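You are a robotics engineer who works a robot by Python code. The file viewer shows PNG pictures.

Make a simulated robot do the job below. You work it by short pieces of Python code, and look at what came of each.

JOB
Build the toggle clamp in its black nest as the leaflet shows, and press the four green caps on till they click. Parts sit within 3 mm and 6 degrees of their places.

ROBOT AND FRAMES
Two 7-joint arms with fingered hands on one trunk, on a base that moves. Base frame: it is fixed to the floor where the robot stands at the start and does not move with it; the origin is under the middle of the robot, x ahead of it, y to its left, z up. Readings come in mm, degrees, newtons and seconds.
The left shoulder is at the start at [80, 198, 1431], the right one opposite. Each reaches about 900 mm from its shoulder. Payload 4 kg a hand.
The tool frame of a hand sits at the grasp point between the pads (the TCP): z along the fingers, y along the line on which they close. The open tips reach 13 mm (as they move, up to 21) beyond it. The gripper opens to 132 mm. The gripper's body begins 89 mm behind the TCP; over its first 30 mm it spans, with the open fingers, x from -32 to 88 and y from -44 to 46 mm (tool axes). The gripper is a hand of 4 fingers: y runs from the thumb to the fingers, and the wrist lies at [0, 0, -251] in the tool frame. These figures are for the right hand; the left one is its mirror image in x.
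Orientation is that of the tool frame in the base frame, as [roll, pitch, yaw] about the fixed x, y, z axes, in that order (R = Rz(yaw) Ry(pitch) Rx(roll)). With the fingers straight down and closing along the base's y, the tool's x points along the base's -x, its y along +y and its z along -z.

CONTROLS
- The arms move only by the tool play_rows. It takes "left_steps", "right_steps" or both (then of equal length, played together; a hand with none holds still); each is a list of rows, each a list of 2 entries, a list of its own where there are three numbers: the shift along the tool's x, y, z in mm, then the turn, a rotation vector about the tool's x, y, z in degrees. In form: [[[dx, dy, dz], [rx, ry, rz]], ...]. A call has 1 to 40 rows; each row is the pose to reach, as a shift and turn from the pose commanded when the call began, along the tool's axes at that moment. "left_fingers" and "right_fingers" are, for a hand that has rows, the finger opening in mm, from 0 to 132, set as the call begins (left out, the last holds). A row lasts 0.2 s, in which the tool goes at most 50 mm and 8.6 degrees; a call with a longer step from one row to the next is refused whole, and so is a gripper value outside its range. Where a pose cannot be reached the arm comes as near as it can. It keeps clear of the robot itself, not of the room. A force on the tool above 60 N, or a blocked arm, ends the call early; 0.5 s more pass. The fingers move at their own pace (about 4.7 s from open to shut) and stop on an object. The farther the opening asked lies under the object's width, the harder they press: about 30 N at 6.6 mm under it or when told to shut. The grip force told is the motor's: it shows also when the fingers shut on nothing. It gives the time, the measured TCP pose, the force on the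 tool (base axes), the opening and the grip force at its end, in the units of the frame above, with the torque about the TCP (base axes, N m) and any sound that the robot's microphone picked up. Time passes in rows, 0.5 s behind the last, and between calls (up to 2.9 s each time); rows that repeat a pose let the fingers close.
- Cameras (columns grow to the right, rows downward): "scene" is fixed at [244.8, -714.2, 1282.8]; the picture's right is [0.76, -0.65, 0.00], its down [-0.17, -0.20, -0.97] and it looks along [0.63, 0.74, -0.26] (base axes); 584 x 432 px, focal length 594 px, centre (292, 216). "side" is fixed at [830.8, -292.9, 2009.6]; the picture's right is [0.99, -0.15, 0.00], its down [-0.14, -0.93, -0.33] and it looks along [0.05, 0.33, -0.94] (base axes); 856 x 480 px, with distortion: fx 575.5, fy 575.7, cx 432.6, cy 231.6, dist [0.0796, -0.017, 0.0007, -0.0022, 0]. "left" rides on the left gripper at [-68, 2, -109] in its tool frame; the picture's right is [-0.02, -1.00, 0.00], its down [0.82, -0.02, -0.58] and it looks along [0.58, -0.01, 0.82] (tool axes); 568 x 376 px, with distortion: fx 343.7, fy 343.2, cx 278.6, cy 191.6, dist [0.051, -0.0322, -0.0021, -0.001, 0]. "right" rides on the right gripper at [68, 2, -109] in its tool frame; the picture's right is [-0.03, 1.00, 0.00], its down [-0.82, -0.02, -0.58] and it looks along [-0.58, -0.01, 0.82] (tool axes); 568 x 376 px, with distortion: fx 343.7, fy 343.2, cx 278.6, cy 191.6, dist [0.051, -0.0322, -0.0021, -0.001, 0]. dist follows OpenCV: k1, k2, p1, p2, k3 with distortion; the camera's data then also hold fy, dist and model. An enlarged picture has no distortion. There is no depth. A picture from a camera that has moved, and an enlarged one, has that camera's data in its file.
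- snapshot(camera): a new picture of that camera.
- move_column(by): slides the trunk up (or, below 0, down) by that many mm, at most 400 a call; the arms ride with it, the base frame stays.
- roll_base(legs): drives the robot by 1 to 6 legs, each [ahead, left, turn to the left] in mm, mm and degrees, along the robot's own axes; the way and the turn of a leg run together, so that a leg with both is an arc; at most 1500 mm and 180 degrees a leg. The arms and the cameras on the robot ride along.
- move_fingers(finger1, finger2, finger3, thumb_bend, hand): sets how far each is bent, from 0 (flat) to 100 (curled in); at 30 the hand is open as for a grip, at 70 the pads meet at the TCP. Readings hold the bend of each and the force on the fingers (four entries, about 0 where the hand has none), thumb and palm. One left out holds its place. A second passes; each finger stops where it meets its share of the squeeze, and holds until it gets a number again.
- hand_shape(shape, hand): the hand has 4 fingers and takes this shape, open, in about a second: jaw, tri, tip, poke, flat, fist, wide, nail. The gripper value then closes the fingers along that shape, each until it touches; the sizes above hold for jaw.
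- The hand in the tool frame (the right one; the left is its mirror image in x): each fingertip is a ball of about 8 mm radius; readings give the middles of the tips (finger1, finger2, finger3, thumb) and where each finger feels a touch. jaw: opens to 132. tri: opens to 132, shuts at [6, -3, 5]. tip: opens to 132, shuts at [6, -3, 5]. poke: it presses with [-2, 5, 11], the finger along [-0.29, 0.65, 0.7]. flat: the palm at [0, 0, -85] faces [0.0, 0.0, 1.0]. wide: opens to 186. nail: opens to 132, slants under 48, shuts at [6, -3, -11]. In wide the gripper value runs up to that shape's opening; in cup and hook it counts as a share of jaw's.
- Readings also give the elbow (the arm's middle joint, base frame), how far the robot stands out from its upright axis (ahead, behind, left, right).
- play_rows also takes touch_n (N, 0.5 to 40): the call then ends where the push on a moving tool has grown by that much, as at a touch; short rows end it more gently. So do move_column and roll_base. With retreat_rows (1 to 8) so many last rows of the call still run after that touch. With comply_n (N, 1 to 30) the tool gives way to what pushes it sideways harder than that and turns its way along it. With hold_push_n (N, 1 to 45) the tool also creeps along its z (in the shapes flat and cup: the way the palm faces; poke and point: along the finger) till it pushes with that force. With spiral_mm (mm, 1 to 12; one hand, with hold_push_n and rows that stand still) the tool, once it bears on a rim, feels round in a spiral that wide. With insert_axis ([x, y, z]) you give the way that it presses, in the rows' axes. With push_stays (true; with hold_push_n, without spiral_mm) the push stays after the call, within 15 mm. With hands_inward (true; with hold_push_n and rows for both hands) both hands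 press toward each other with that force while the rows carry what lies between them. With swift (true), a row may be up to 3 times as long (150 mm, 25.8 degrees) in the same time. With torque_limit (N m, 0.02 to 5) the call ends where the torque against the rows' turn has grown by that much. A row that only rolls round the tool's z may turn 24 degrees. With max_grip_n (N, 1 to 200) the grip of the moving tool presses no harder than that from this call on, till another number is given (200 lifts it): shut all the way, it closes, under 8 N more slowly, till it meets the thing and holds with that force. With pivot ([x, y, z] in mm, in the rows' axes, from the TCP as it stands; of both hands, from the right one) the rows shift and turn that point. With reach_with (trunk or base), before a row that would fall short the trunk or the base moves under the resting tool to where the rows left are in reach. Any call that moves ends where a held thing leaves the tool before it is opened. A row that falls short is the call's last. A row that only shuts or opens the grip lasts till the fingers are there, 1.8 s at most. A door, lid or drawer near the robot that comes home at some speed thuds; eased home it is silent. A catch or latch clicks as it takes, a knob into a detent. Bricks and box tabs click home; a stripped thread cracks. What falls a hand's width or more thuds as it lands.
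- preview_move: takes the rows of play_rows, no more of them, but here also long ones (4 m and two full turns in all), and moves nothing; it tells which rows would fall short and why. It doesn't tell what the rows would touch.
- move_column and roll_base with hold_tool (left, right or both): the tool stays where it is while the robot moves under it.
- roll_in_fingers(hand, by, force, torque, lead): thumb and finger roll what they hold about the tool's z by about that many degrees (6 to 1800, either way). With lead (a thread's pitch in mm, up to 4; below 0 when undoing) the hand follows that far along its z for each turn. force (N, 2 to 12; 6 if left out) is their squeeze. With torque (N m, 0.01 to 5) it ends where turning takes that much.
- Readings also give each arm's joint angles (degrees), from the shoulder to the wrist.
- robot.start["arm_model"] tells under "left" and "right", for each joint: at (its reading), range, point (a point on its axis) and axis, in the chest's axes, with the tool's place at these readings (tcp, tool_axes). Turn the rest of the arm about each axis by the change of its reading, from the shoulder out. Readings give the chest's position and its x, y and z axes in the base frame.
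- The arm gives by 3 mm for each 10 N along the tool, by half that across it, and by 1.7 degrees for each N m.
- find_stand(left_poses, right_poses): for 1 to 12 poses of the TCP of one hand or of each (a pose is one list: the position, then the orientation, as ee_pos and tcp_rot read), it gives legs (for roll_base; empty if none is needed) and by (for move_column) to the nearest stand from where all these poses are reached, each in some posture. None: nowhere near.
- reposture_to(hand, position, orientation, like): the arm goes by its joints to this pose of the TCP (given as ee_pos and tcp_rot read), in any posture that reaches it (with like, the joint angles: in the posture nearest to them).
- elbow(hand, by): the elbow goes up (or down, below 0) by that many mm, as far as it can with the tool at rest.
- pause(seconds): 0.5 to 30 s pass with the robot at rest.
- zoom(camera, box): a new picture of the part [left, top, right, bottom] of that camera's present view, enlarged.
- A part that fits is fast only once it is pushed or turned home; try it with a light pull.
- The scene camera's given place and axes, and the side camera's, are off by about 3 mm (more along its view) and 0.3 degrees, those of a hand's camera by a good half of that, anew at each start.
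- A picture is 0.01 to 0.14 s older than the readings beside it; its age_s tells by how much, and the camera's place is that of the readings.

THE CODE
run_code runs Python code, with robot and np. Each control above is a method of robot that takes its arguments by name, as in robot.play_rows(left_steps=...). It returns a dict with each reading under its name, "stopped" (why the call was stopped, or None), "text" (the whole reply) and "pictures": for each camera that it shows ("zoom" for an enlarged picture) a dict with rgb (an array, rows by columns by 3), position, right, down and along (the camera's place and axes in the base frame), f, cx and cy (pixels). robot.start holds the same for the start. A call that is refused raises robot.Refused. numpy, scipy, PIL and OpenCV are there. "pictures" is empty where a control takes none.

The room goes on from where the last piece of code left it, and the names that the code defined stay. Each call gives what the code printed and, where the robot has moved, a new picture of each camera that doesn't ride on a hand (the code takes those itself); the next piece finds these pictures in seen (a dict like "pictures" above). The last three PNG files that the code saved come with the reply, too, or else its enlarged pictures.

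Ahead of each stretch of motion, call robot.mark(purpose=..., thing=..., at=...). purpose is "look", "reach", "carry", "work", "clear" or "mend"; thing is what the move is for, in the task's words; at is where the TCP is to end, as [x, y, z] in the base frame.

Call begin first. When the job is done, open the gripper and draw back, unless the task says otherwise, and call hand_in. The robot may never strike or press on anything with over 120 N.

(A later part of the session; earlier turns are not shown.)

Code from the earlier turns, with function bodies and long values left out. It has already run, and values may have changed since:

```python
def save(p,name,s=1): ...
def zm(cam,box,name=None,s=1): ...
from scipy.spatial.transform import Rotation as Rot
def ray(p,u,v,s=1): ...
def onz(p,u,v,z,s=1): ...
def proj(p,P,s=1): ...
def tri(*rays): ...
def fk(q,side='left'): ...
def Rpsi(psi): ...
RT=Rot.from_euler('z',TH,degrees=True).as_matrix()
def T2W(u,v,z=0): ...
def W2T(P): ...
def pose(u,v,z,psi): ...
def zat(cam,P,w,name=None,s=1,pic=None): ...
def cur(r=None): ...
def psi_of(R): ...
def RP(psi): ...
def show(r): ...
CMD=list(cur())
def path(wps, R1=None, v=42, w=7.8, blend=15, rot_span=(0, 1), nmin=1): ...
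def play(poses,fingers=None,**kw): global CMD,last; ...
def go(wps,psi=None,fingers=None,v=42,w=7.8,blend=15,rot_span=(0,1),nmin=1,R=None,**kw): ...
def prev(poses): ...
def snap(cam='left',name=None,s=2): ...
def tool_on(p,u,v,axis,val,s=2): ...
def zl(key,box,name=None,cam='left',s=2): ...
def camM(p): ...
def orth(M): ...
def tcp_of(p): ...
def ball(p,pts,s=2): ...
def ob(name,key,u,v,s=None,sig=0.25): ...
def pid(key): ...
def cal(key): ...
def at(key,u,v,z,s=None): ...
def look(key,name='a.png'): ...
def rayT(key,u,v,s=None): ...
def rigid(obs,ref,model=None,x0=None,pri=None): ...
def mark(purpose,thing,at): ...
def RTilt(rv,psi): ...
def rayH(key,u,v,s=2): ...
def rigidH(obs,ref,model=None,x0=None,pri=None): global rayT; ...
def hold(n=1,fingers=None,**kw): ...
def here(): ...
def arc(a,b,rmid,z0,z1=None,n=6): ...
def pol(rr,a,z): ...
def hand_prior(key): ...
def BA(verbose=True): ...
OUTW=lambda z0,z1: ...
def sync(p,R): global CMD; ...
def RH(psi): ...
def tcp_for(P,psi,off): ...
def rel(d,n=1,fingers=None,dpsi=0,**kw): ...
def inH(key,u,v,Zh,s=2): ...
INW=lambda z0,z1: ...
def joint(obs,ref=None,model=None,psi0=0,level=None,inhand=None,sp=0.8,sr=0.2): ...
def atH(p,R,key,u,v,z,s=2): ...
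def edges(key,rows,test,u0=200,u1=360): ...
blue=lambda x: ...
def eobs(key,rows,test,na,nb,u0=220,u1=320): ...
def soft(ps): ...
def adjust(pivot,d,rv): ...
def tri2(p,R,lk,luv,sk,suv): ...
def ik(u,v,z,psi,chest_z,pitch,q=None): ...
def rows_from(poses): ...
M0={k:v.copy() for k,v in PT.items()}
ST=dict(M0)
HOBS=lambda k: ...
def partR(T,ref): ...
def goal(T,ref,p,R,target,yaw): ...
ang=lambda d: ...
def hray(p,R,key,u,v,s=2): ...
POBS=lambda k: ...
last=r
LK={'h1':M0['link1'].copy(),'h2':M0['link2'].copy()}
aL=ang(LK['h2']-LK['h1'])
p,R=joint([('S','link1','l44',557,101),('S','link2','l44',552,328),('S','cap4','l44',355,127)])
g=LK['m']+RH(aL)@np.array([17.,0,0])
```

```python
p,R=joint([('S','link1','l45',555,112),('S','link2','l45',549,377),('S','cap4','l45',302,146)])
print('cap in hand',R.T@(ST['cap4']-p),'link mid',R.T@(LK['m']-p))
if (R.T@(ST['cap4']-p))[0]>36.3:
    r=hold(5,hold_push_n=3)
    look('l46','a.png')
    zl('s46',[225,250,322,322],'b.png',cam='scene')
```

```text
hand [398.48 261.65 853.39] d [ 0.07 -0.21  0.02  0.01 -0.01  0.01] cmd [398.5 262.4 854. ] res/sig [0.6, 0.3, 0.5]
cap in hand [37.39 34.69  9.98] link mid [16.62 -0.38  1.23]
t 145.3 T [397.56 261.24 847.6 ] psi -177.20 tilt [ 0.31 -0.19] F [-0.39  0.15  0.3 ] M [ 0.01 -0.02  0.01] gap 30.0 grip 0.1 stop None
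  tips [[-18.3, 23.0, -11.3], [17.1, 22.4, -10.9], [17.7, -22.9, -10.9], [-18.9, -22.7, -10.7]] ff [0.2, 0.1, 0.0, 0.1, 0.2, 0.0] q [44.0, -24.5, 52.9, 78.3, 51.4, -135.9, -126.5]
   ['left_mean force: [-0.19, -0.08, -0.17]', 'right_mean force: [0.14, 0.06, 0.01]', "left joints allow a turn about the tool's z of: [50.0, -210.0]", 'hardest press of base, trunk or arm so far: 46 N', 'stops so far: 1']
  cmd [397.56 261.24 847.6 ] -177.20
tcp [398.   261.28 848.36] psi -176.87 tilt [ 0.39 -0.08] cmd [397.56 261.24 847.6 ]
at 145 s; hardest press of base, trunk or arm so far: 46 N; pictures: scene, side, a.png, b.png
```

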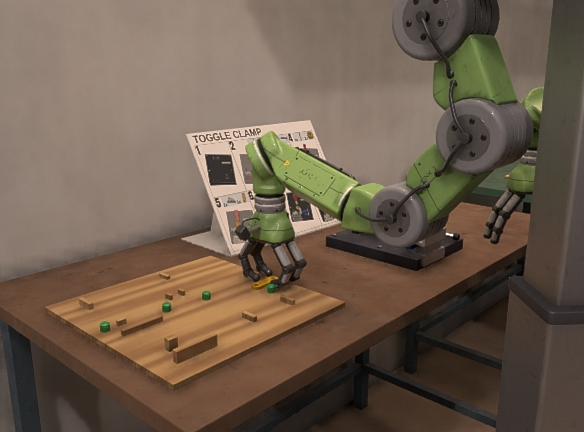

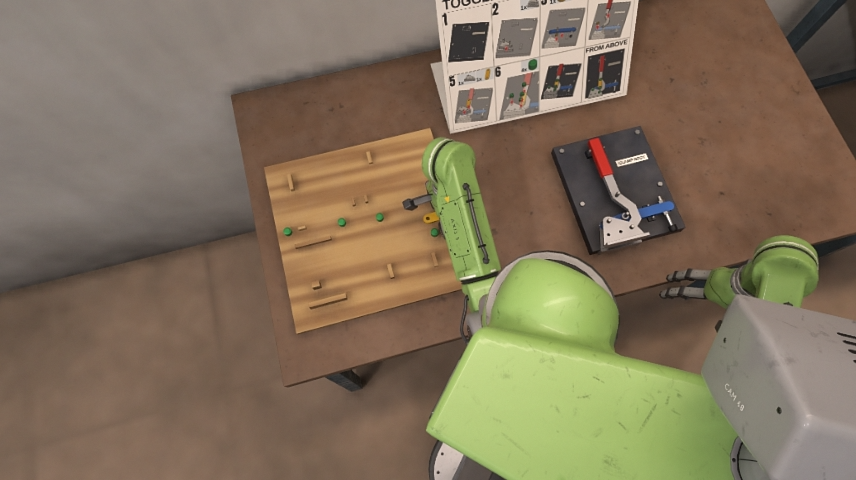

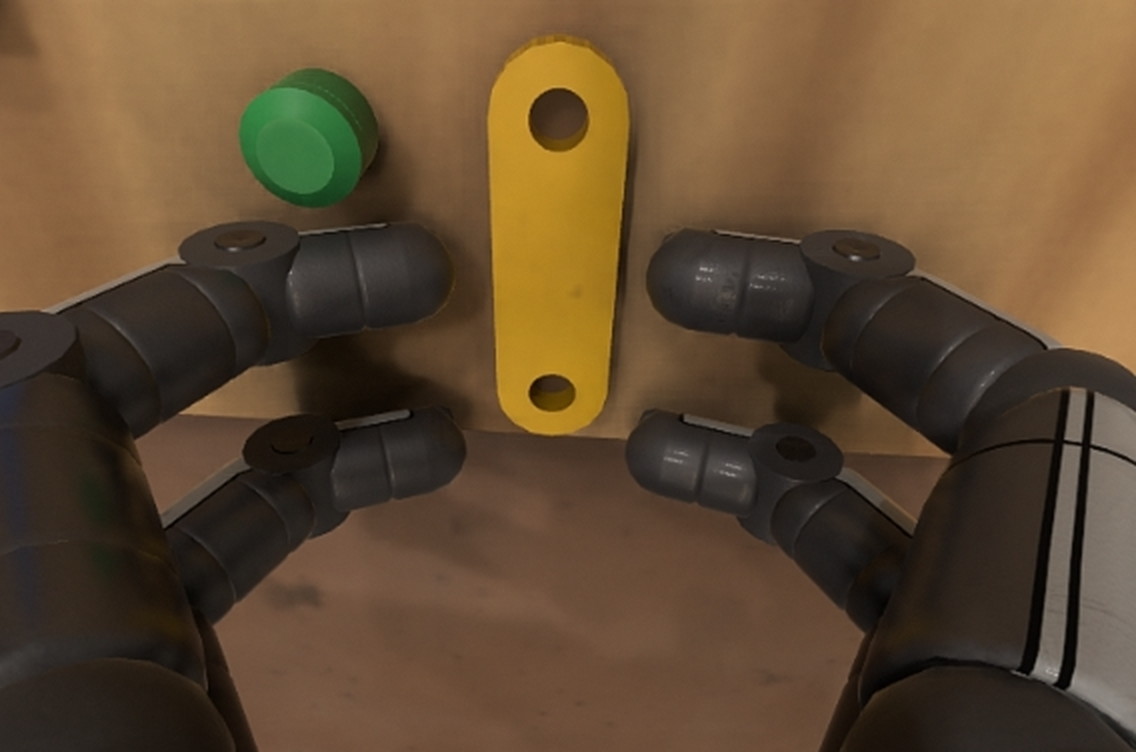

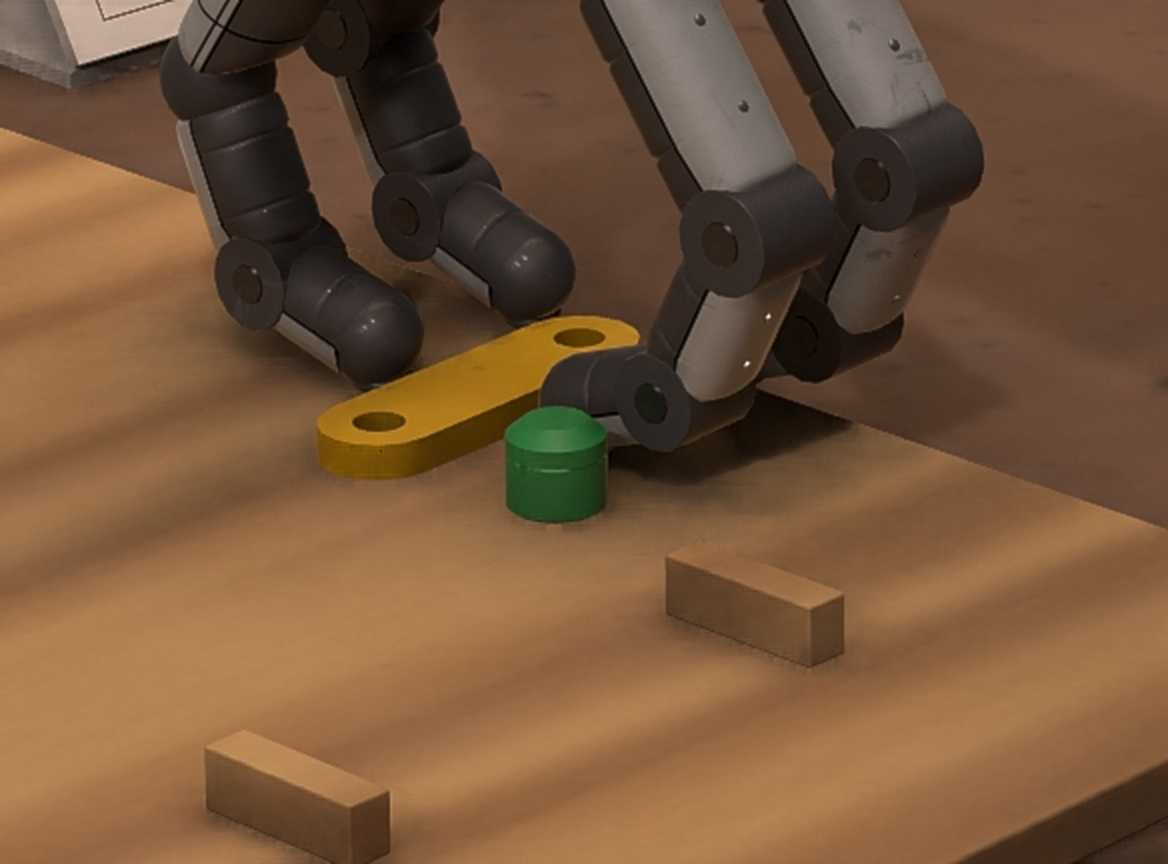

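```python
q=(CMD[0]+RT@np.array([0,0.8,0]),CMD[1])
r=play([q]*5,hold_push_n=3)
if r['left_contact_force'][2]>1.2:
    r=hold(5,11,hold_push_n=3,max_grip_n=6)
look('l47','a.png')
zl('s47',[225,250,322,322],'b.png',cam='scene')
```

```text
t 146.6 T [399.23 261.75 848.6 ] psi -176.90 tilt [ 0.21 -0.09] F [0.  0.  3.6] M [-0.01  0.04  0.03] gap 30.3 grip 0.1 stop None
  tips [[-18.3, 23.0, -11.3], [17.1, 22.4, -10.9], [17.7, -22.9, -10.9], [-18.9, -22.7, -10.7]] ff [1.6, 0.1, 0.8, 0.0, 0.6, 0.0] q [44.0, -24.2, 52.7, 78.1, 51.1, -135.6, -126.6]
   ['left_mean force: [0.03, -0.31, 3.15]', 'left_touch: [[-20.2, 17.6, -2.9], -, [15.6, -18.1, -3.3], [-18.9, -23.0, -2.5]]', 'right_mean force: [-0.1, 0.06, 0.44]', "left joints allow a turn about the tool's z of: [50.0, -220.0]", 'hardest press of base, trunk or arm so far: 46 N', 'stops so far: 1']
  cmd [399.23 261.75 848.6 ] -176.90
t 148.9 T [399.72 261.59 848.2 ] psi -177.00 tilt [ 0.11 -0.09] F [-0.59  0.97  1.7 ] M [ 0.02  0.04 -0.01] gap 13.4 grip 5.7 stop None
  tips [[-18.2, 13.8, -11.5], [18.3, 10.9, -13.3], [18.2, -11.0, -11.8], [-19.1, -16.8, -11.7]] ff [5.0, 2.0, 2.4, 0.0, 5.3, 0.0] q [43.8, -24.2, 52.6, 78.2, 51.0, -135.5, -126.7]
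   ['left_mean force: [0.24, 0.32, 2.91]', 'left_touch: [[-18.5, 9.4, -9.5], [14.0, 4.9, -6.3], [13.9, -6.2, -6.1], [-18.2, -11.0, -9.3]]', 'right_mean force: [-0.35, 0.04, 0.09]', "left joints allow a turn about the tool's z of: [50.0, -220.0]", 'hardest press of base, trunk or arm so far: 46 N', 'stops so far: 1']
  cmd [399.72 261.59 848.2 ] -177.00
tcp [399.21 261.52 846.58] psi -176.99 tilt [0.23 0.1 ] cmd [399.72 261.59 848.2 ]
at 149 s; hardest press of base, trunk or arm so far: 46 N; pictures: scene, side, a.png, b.png
```

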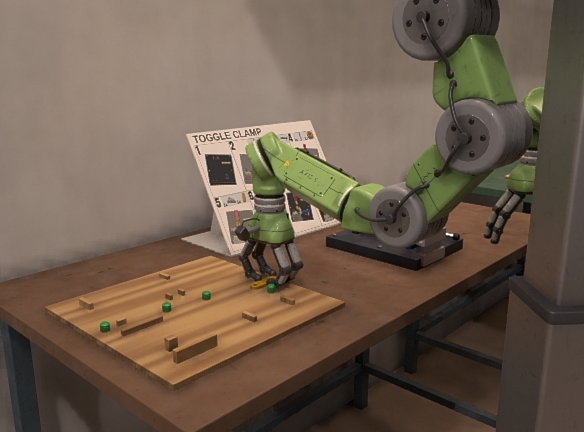

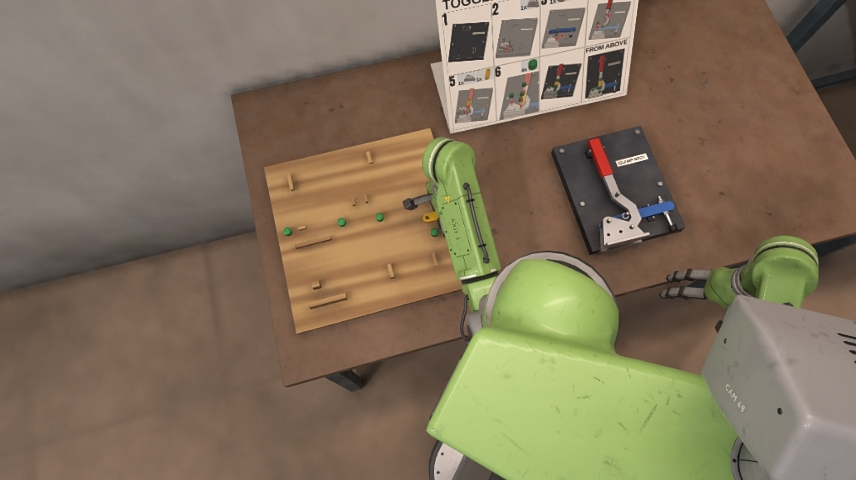

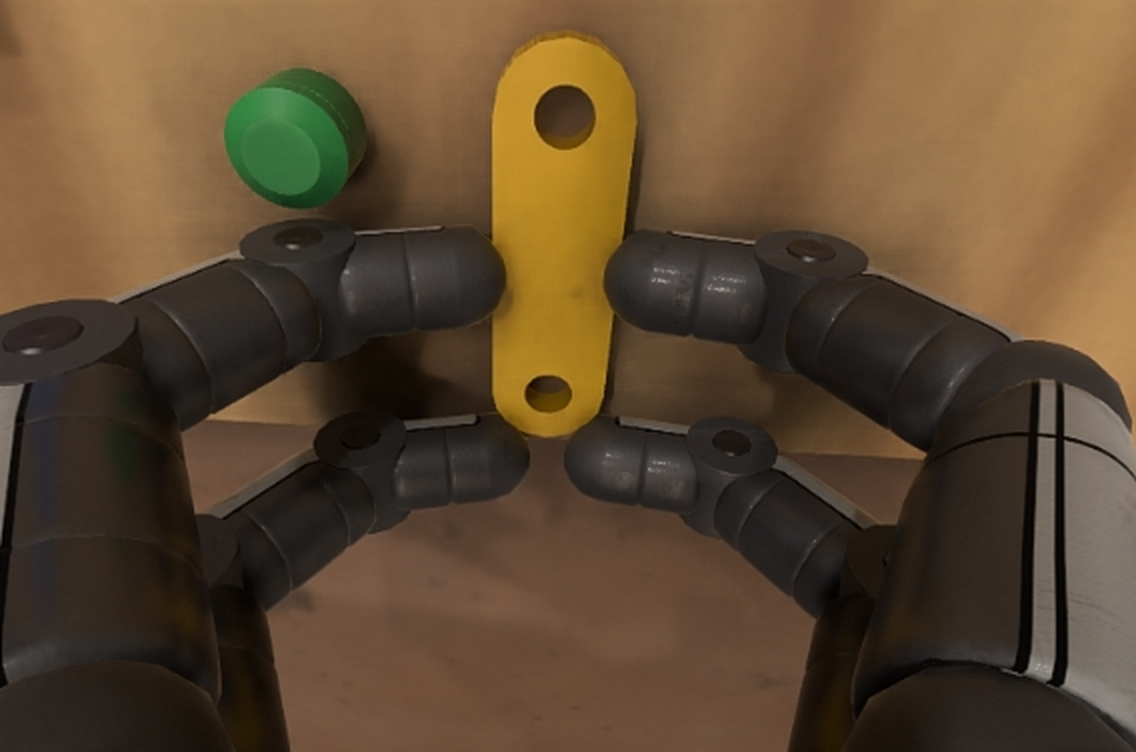

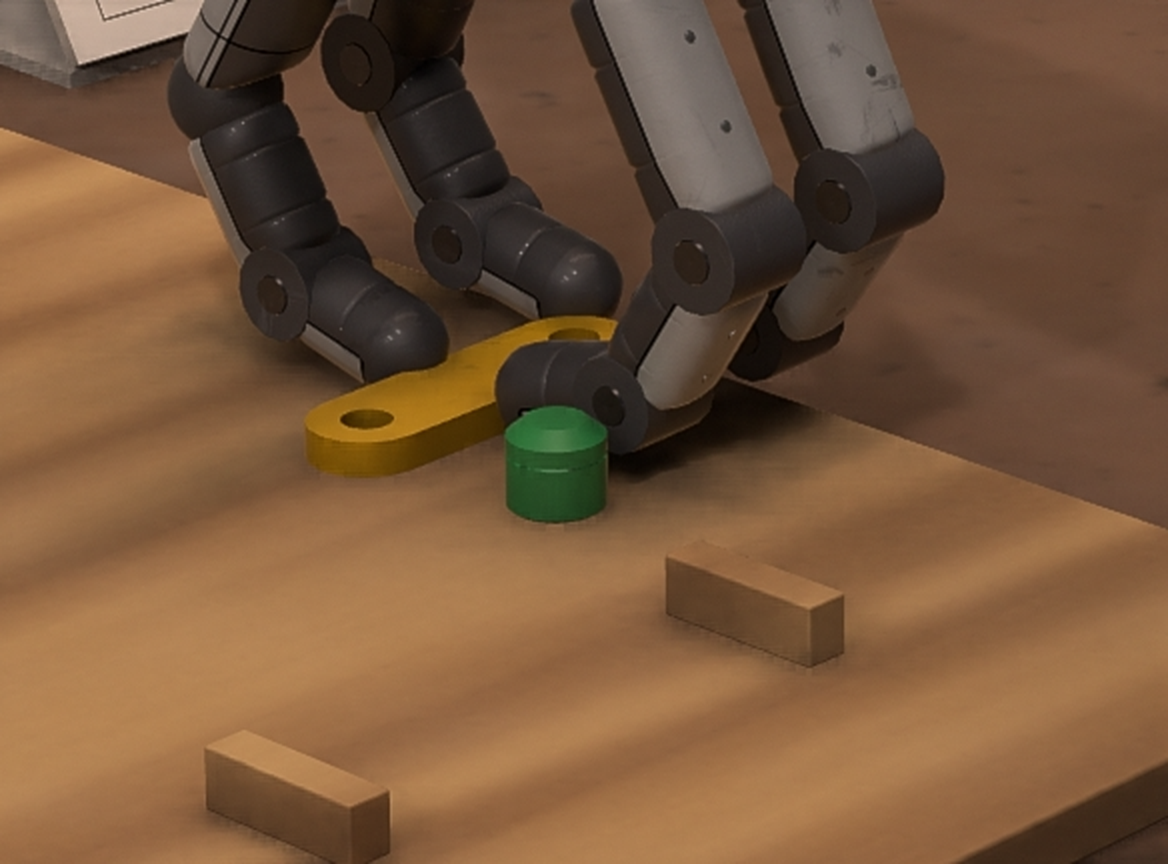

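```python
mark('carry','yellow link',(748.3,186,890))
p0,R0=CMD
r=play([(p0+np.array([0,0,d]),R0) for d in (2,8)])
look('l48','a.png')
zl('s48',[225,250,322,322],'b.png',cam='scene')
```

```text
t 149.8 T [397.83 261.81 853.1 ] psi -177.00 tilt [ 0.11 -0.09] F [ 1.43 -0.67 -0.9 ] M [ 0.01 -0.01 -0.03] gap 10.8 grip 3.8 stop None
  tips [[-18.5, 13.5, -9.7], [18.0, 9.3, -12.7], [18.2, -10.3, -11.6], [-20.0, -16.7, -11.0]] ff [3.5, 0.0, 0.6, 0.0, 3.2, 0.0] q [43.9, -24.8, 54.1, 78.2, 52.1, -137.1, -125.5]
   ['left_touch: [[-17.9, 9.3, -4.2], -, [14.0, -4.0, -4.7], [-21.5, -10.8, -4.1]]', "left joints allow a turn about the tool's z of: [50.0, -190.0]", 'hardest press of base, trunk or arm so far: 46 N', 'stops so far: 1']
  cmd [399.72 261.59 856.2 ] -177.00
tcp [399.7  261.54 854.42] psi -176.91 tilt [0.34 0.14] cmd [399.72 261.59 856.2 ]
at 150 s; hardest press of base, trunk or arm so far: 46 N; pictures: scene, side, a.png, b.png
```

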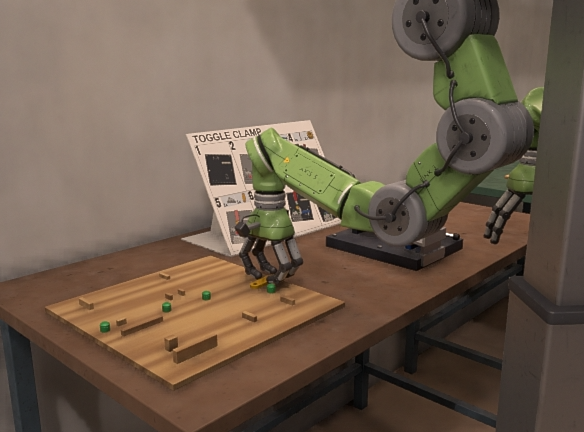

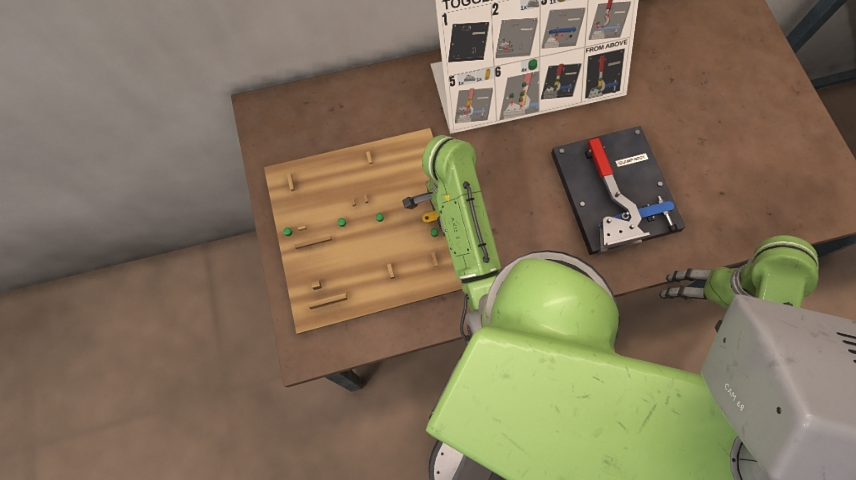

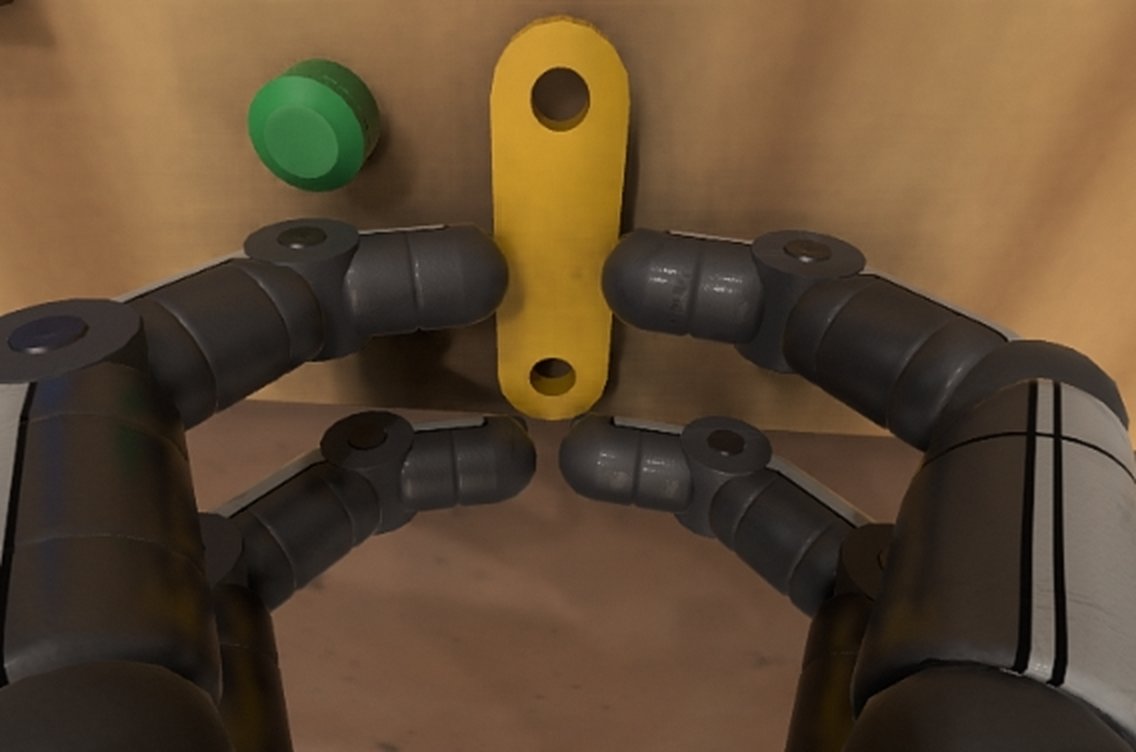

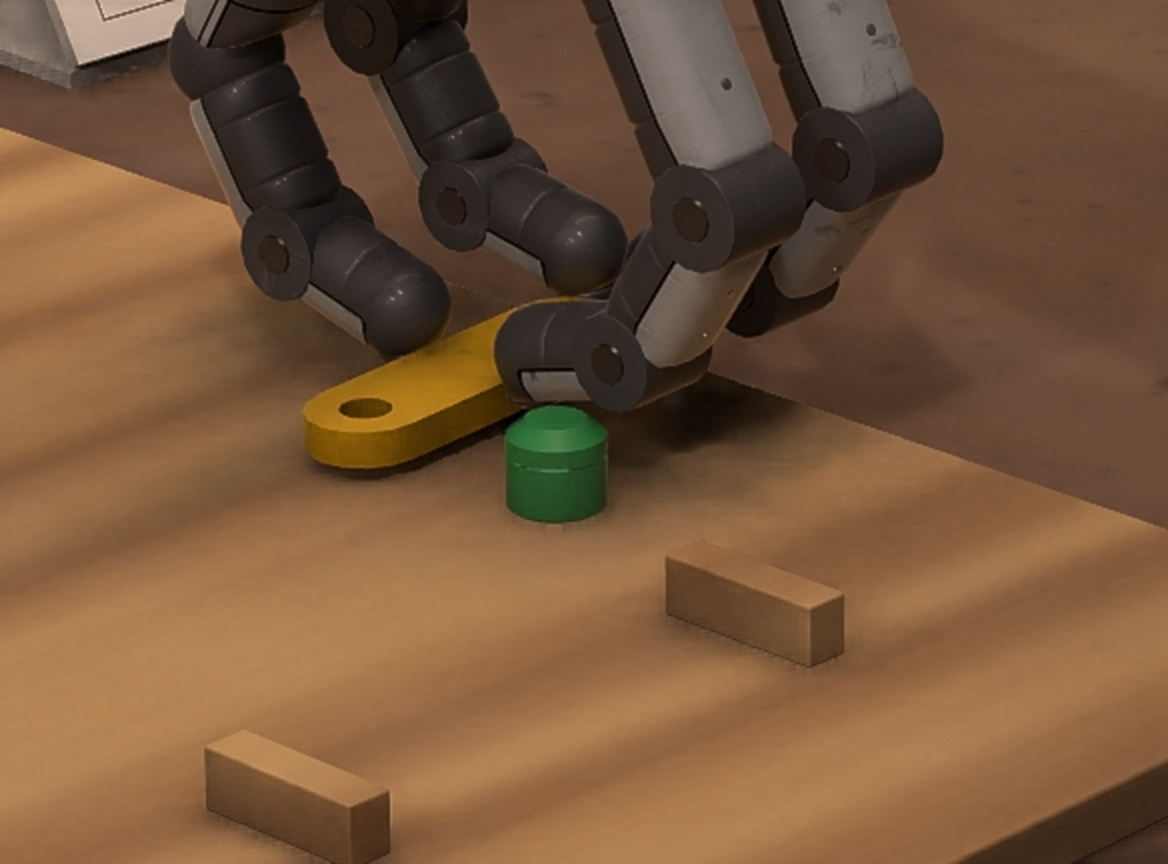

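```python
zl('l48z',[225,100,330,170],'a.png')
zl('s48z',[245,265,293,301],'b.png',cam='scene')
T,p,R=joint([('P','link1','l48',560,98),('P','link2','l48',553,376),('S','cap4','l48',301,143),('P','link1','s48',366,407)],ref=LK['m'])
print(T(M0['link1']),T(M0['link2']))
```

```text
hand [398.79 261.65 853.44] d [ 0.03 -0.02 -0.32  0.02 -0.02 -0.03] cmd [399.72 261.59 856.2 ] res/sig [0.4, 0.0, 0.5, 0.4]
part [379.52 261.67 857.66] rot [-8.1  -1.25 -0.1 ] in hand [19.23 -1.04  4.3 ] [  1.23 -12.59 176.46]
[355.67 260.46 857.31] [403.36 262.89 858.02]
at 150 s; hardest press of base, trunk or arm so far: 46 N; pictures: a.png, b.png
```

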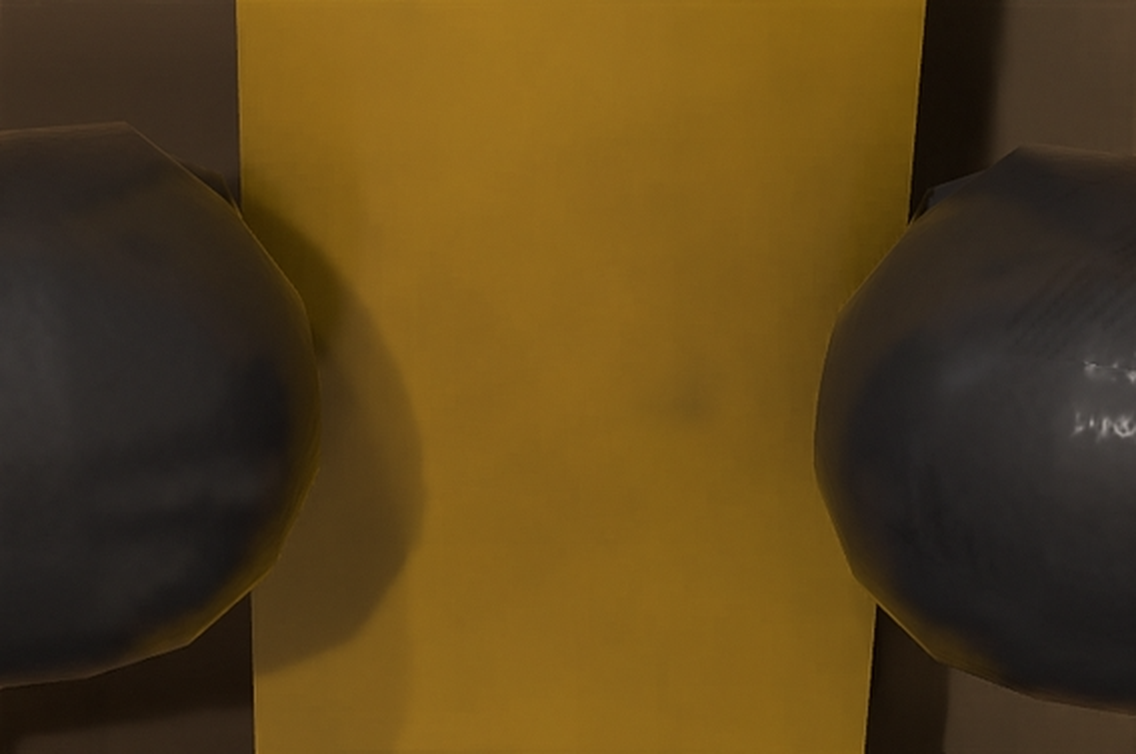

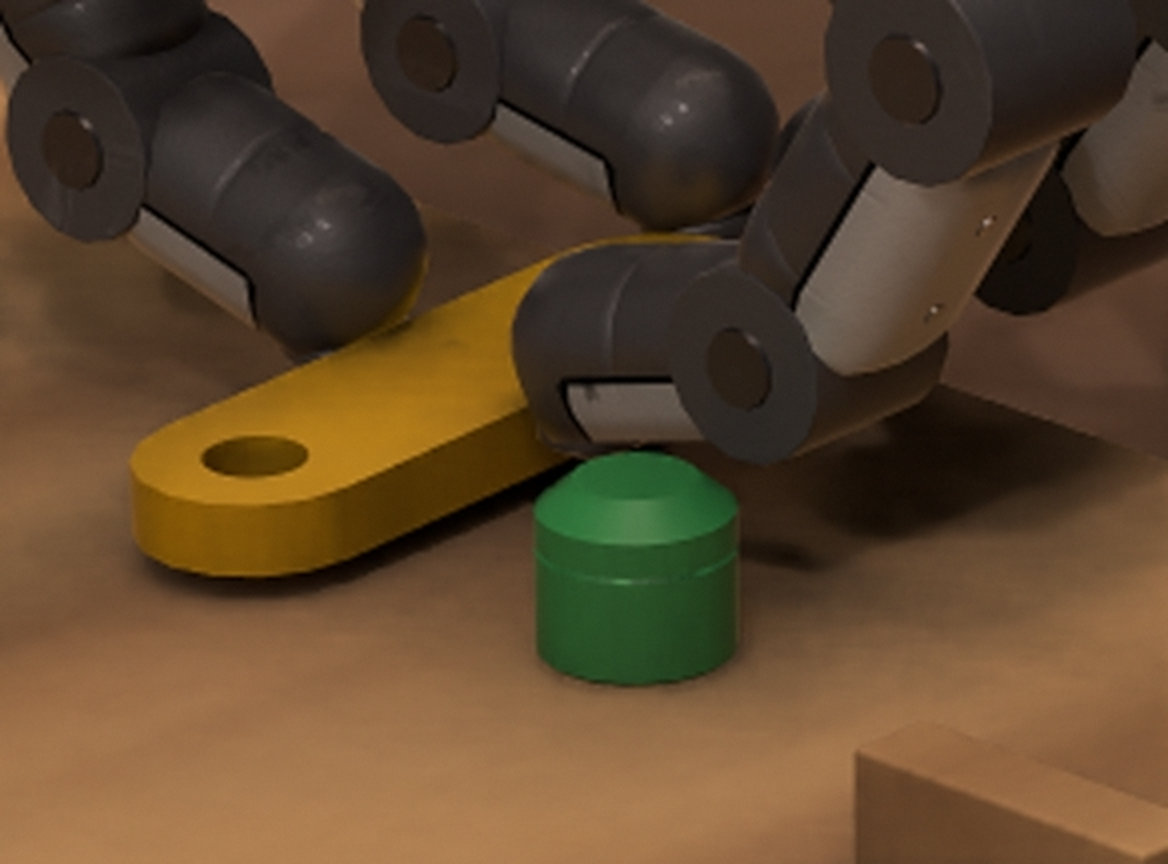

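```python
p0,R0=CMD
r=play([(p0+np.array([0,0,d]),R0) for d in (6,14,22)])
look('l49','a.png')
zl('s49',[225,250,322,322],'b.png',cam='scene')
```

```text
t 150.8 T [398.44 262.75 874.4 ] psi -177.00 tilt [ 0.2  -0.09] F [-0.03 -1.1  -0.2 ] M [-0.02  0.01  0.01] gap 10.4 grip 0.3 stop None
  tips [[-18.5, 14.0, -11.5], [17.7, 10.9, -10.6], [17.8, -10.6, -10.7], [-19.5, -15.9, -11.1]] ff [1.5, 0.0, 0.1, 0.0, 1.4, 0.1] q [44.0, -26.4, 58.8, 77.4, 55.6, -141.8, -122.2]
   ['left_touch: [[-18.5, 7.6, -3.0], -, -, [-19.3, -12.3, -1.5]]', "left joints allow a turn about the tool's z of: [60.0, -150.0]", 'hardest press of base, trunk or arm so far: 46 N', 'stops so far: 1']
  cmd [399.72 261.59 878.2 ] -177.00
tcp [398.26 261.68 875.16] psi -176.87 tilt [ 0.3 -0. ] cmd [399.72 261.59 878.2 ]
at 151 s; hardest press of base, trunk or arm so far: 46 N; pictures: scene, side, a.png, b.png
```

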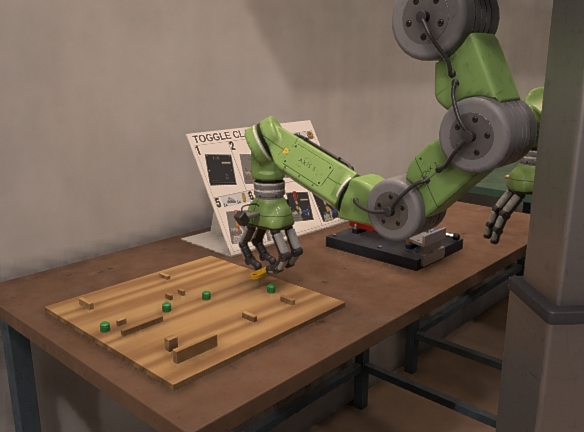

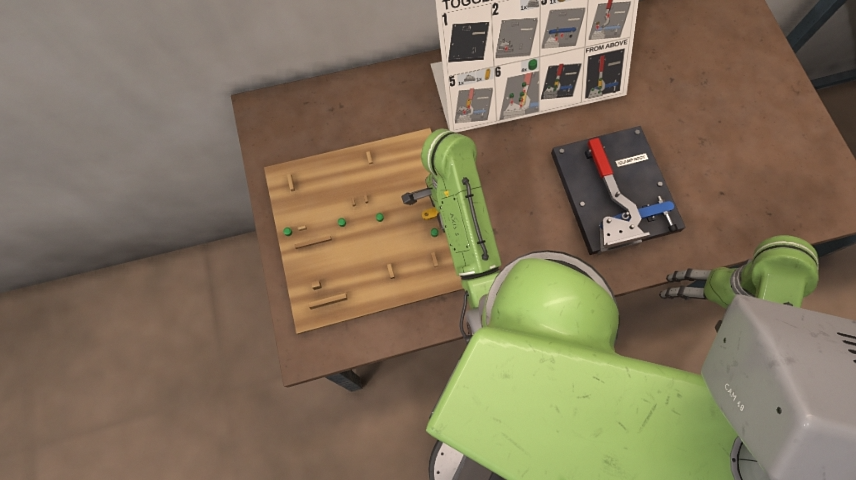

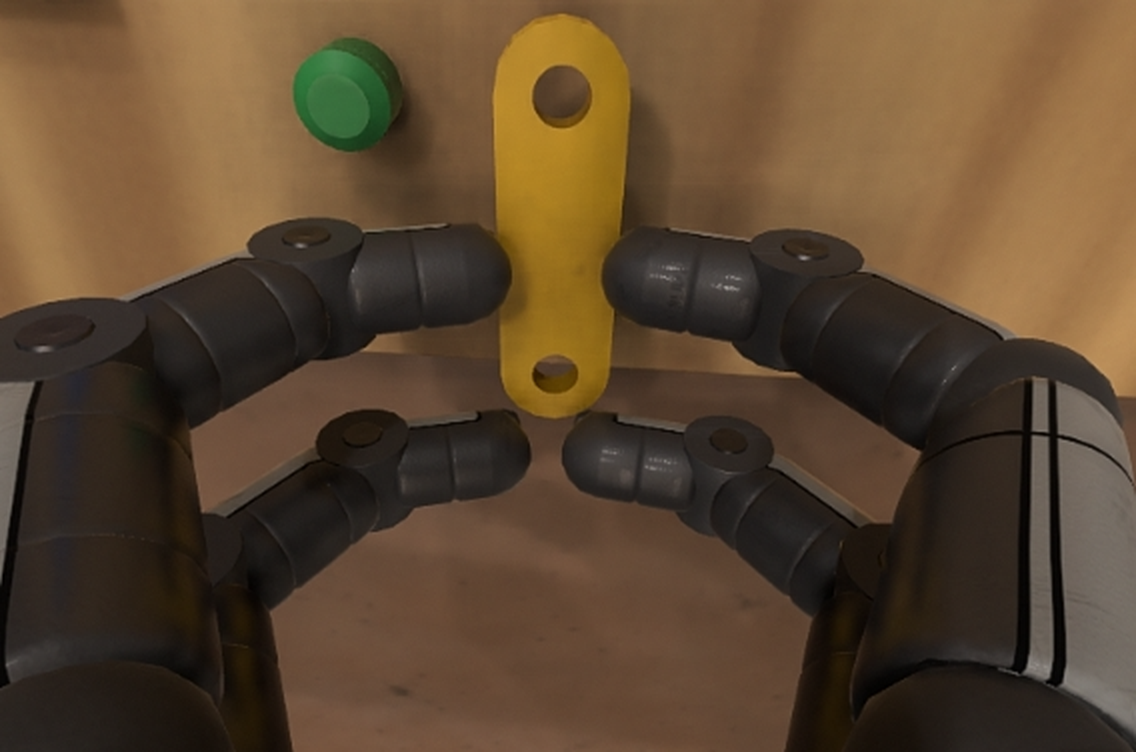

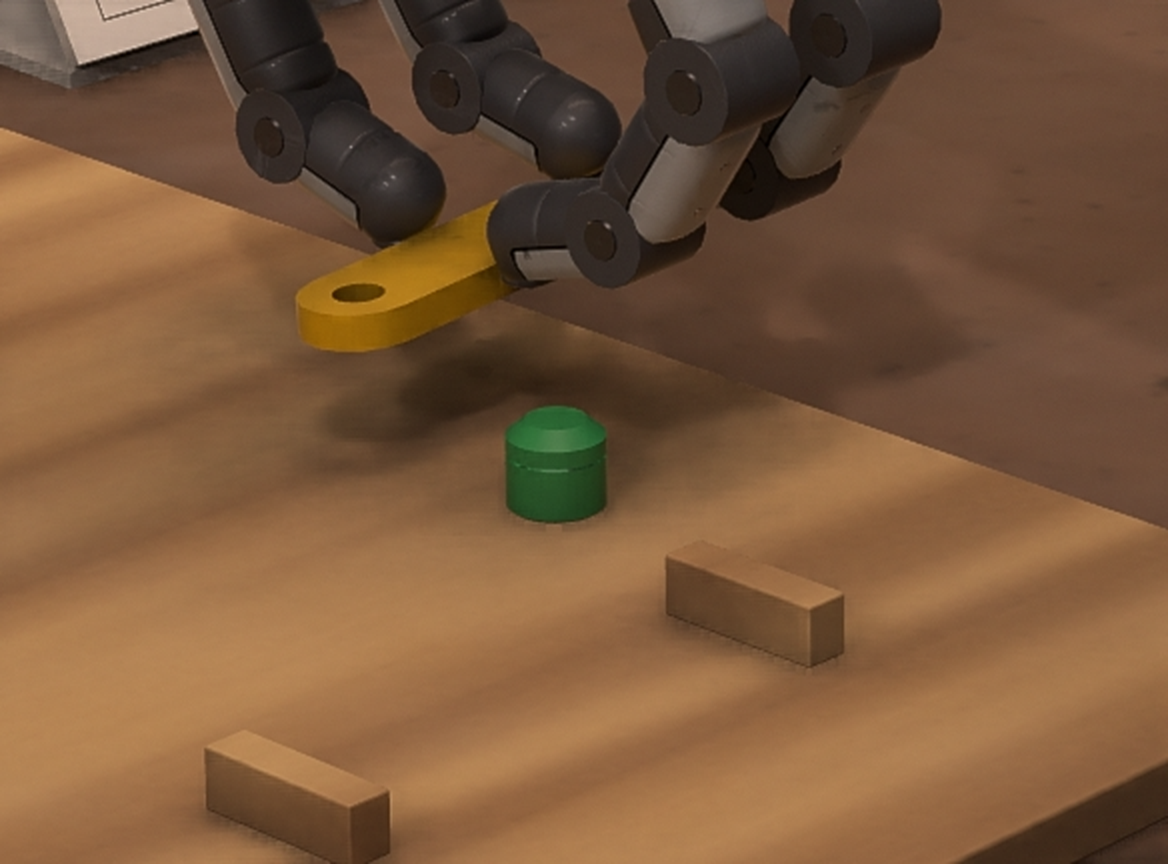

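```python
r=rel([0,0,2],2,0,max_grip_n=5)
look('l50','a.png')
zl('s50',[225,250,322,322],'b.png',cam='scene')
```

```text
t 151.6 T [398.16 259.46 877.1 ] psi -177.00 tilt [ 0.2  -0.09] F [ 0.81  0.01 -1.2 ] M [0.02 0.01 0.  ] gap 8.7 grip 4.7 stop None
  tips [[-17.8, 13.9, -9.9], [17.7, 6.5, -13.4], [18.0, -6.9, -12.7], [-19.5, -15.9, -11.1]] ff [5.1, 0.1, 0.0, 0.0, 5.1, 0.1] q [43.9, -26.7, 59.5, 77.4, 56.0, -142.4, -121.7]
   ['left_touch: [[-18.7, 9.2, -2.1], -, -, [-19.4, -10.7, -2.6]]', "left joints allow a turn about the tool's z of: [60.0, -150.0]", 'hardest press of base, trunk or arm so far: 46 N', 'stops so far: 1']
  cmd [399.72 261.59 880.2 ] -177.00
tcp [398.46 261.38 877.9 ] psi -177.00 tilt [ 0.25 -0.01] cmd [399.72 261.59 880.2 ]
at 152 s; hardest press of base, trunk or arm so far: 46 N; pictures: scene, side, a.png, b.png
```

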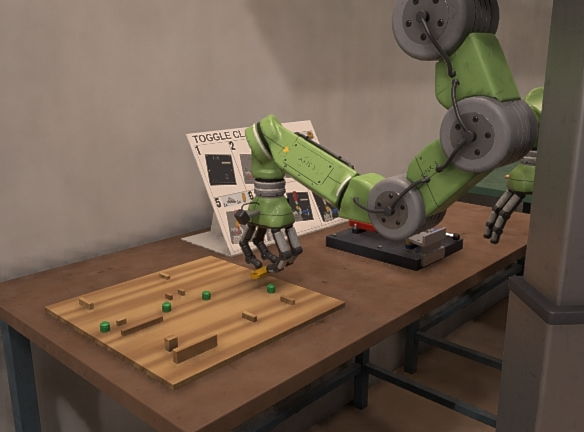

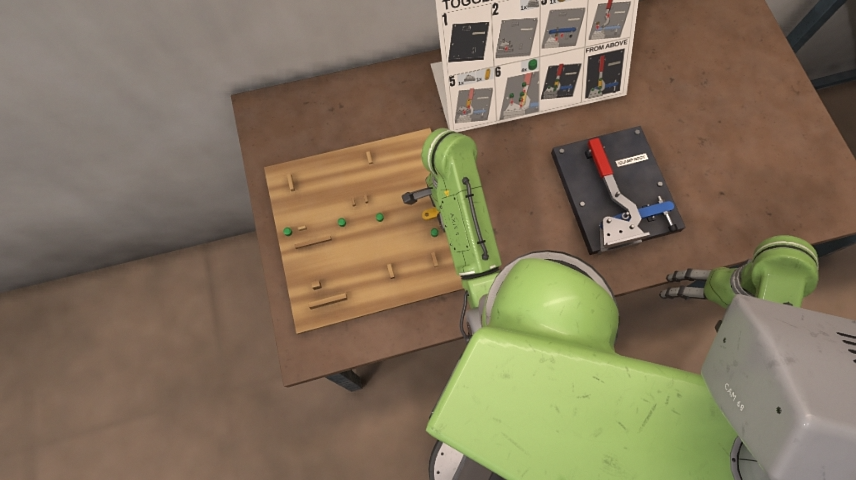

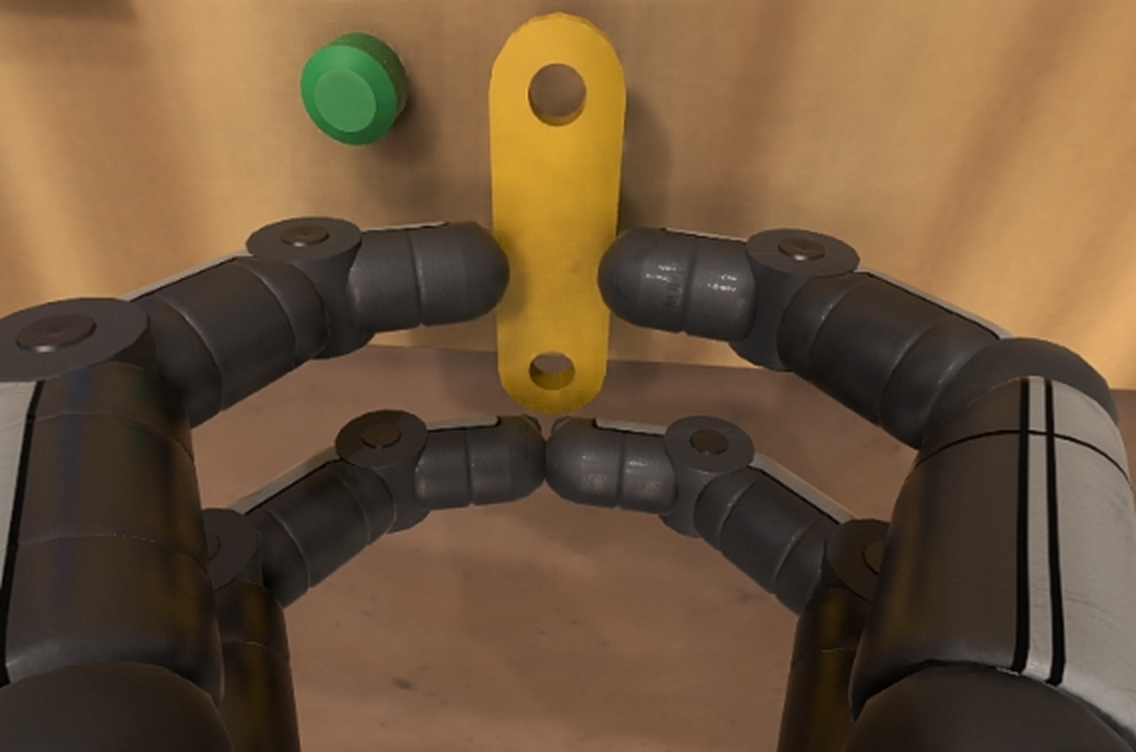

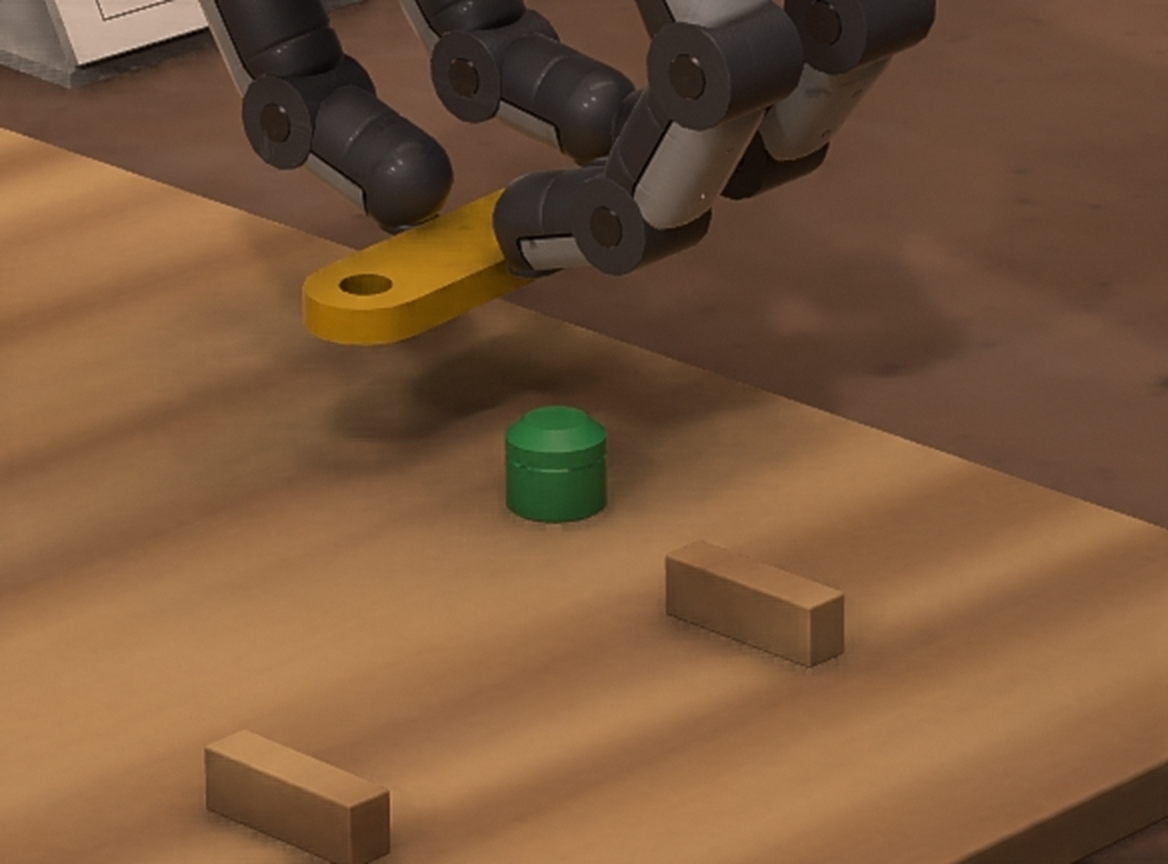

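```python
zl('l50z',[225,100,330,170],'a.png')
zl('s50z',[247,256,283,283],'b.png',cam='scene')
for k,a,b,c,s in [('49',(562,96),(555,373),(338,105),(358,293)),('50',(557,94.5),(552,370.5),(345,100),(366,284))]:
    T,p,R=joint([('P','link1','l'+k,*a),('P','link2','l'+k,*b),('S','cap4','l'+k,*c),('P','link1','s'+k,*s)],ref=LK['m'],level=3)
    print(T(M0['link1']),T(M0['link2']))
```

```text
hand [398.4  262.19 874.77] d [ 0.05 -0.02 -0.01 -0.01  0.    0.02] cmd [399.72 261.59 880.2 ] res/sig [0.1, 0.1, 0.2, 0.2]
part [379.22 262.59 877.33] rot [ 0.1  -1.98 -0.01] in hand [19.13 -1.42  2.65] [  2.66   0.17 176.89]
[355.38 261.36 876.5 ] [403.05 263.81 878.16]
hand [398.74 261.42 877.21] d [ 0.43  1.   -0.28  0.02 -0.01 -0.02] cmd [399.72 261.59 880.2 ] res/sig [0.1, 0.1, 0.4, 0.0]
part [379.58 261.19 879.04] rot [ 0.09 -1.8   0.12] in hand [19.14 -0.76  1.9 ] [  2.41   0.12 177.13]
[355.75 259.91 878.28] [403.41 262.47 879.79]
at 152 s; hardest press of base, trunk or arm so far: 46 N; pictures: a.png, b.png
```

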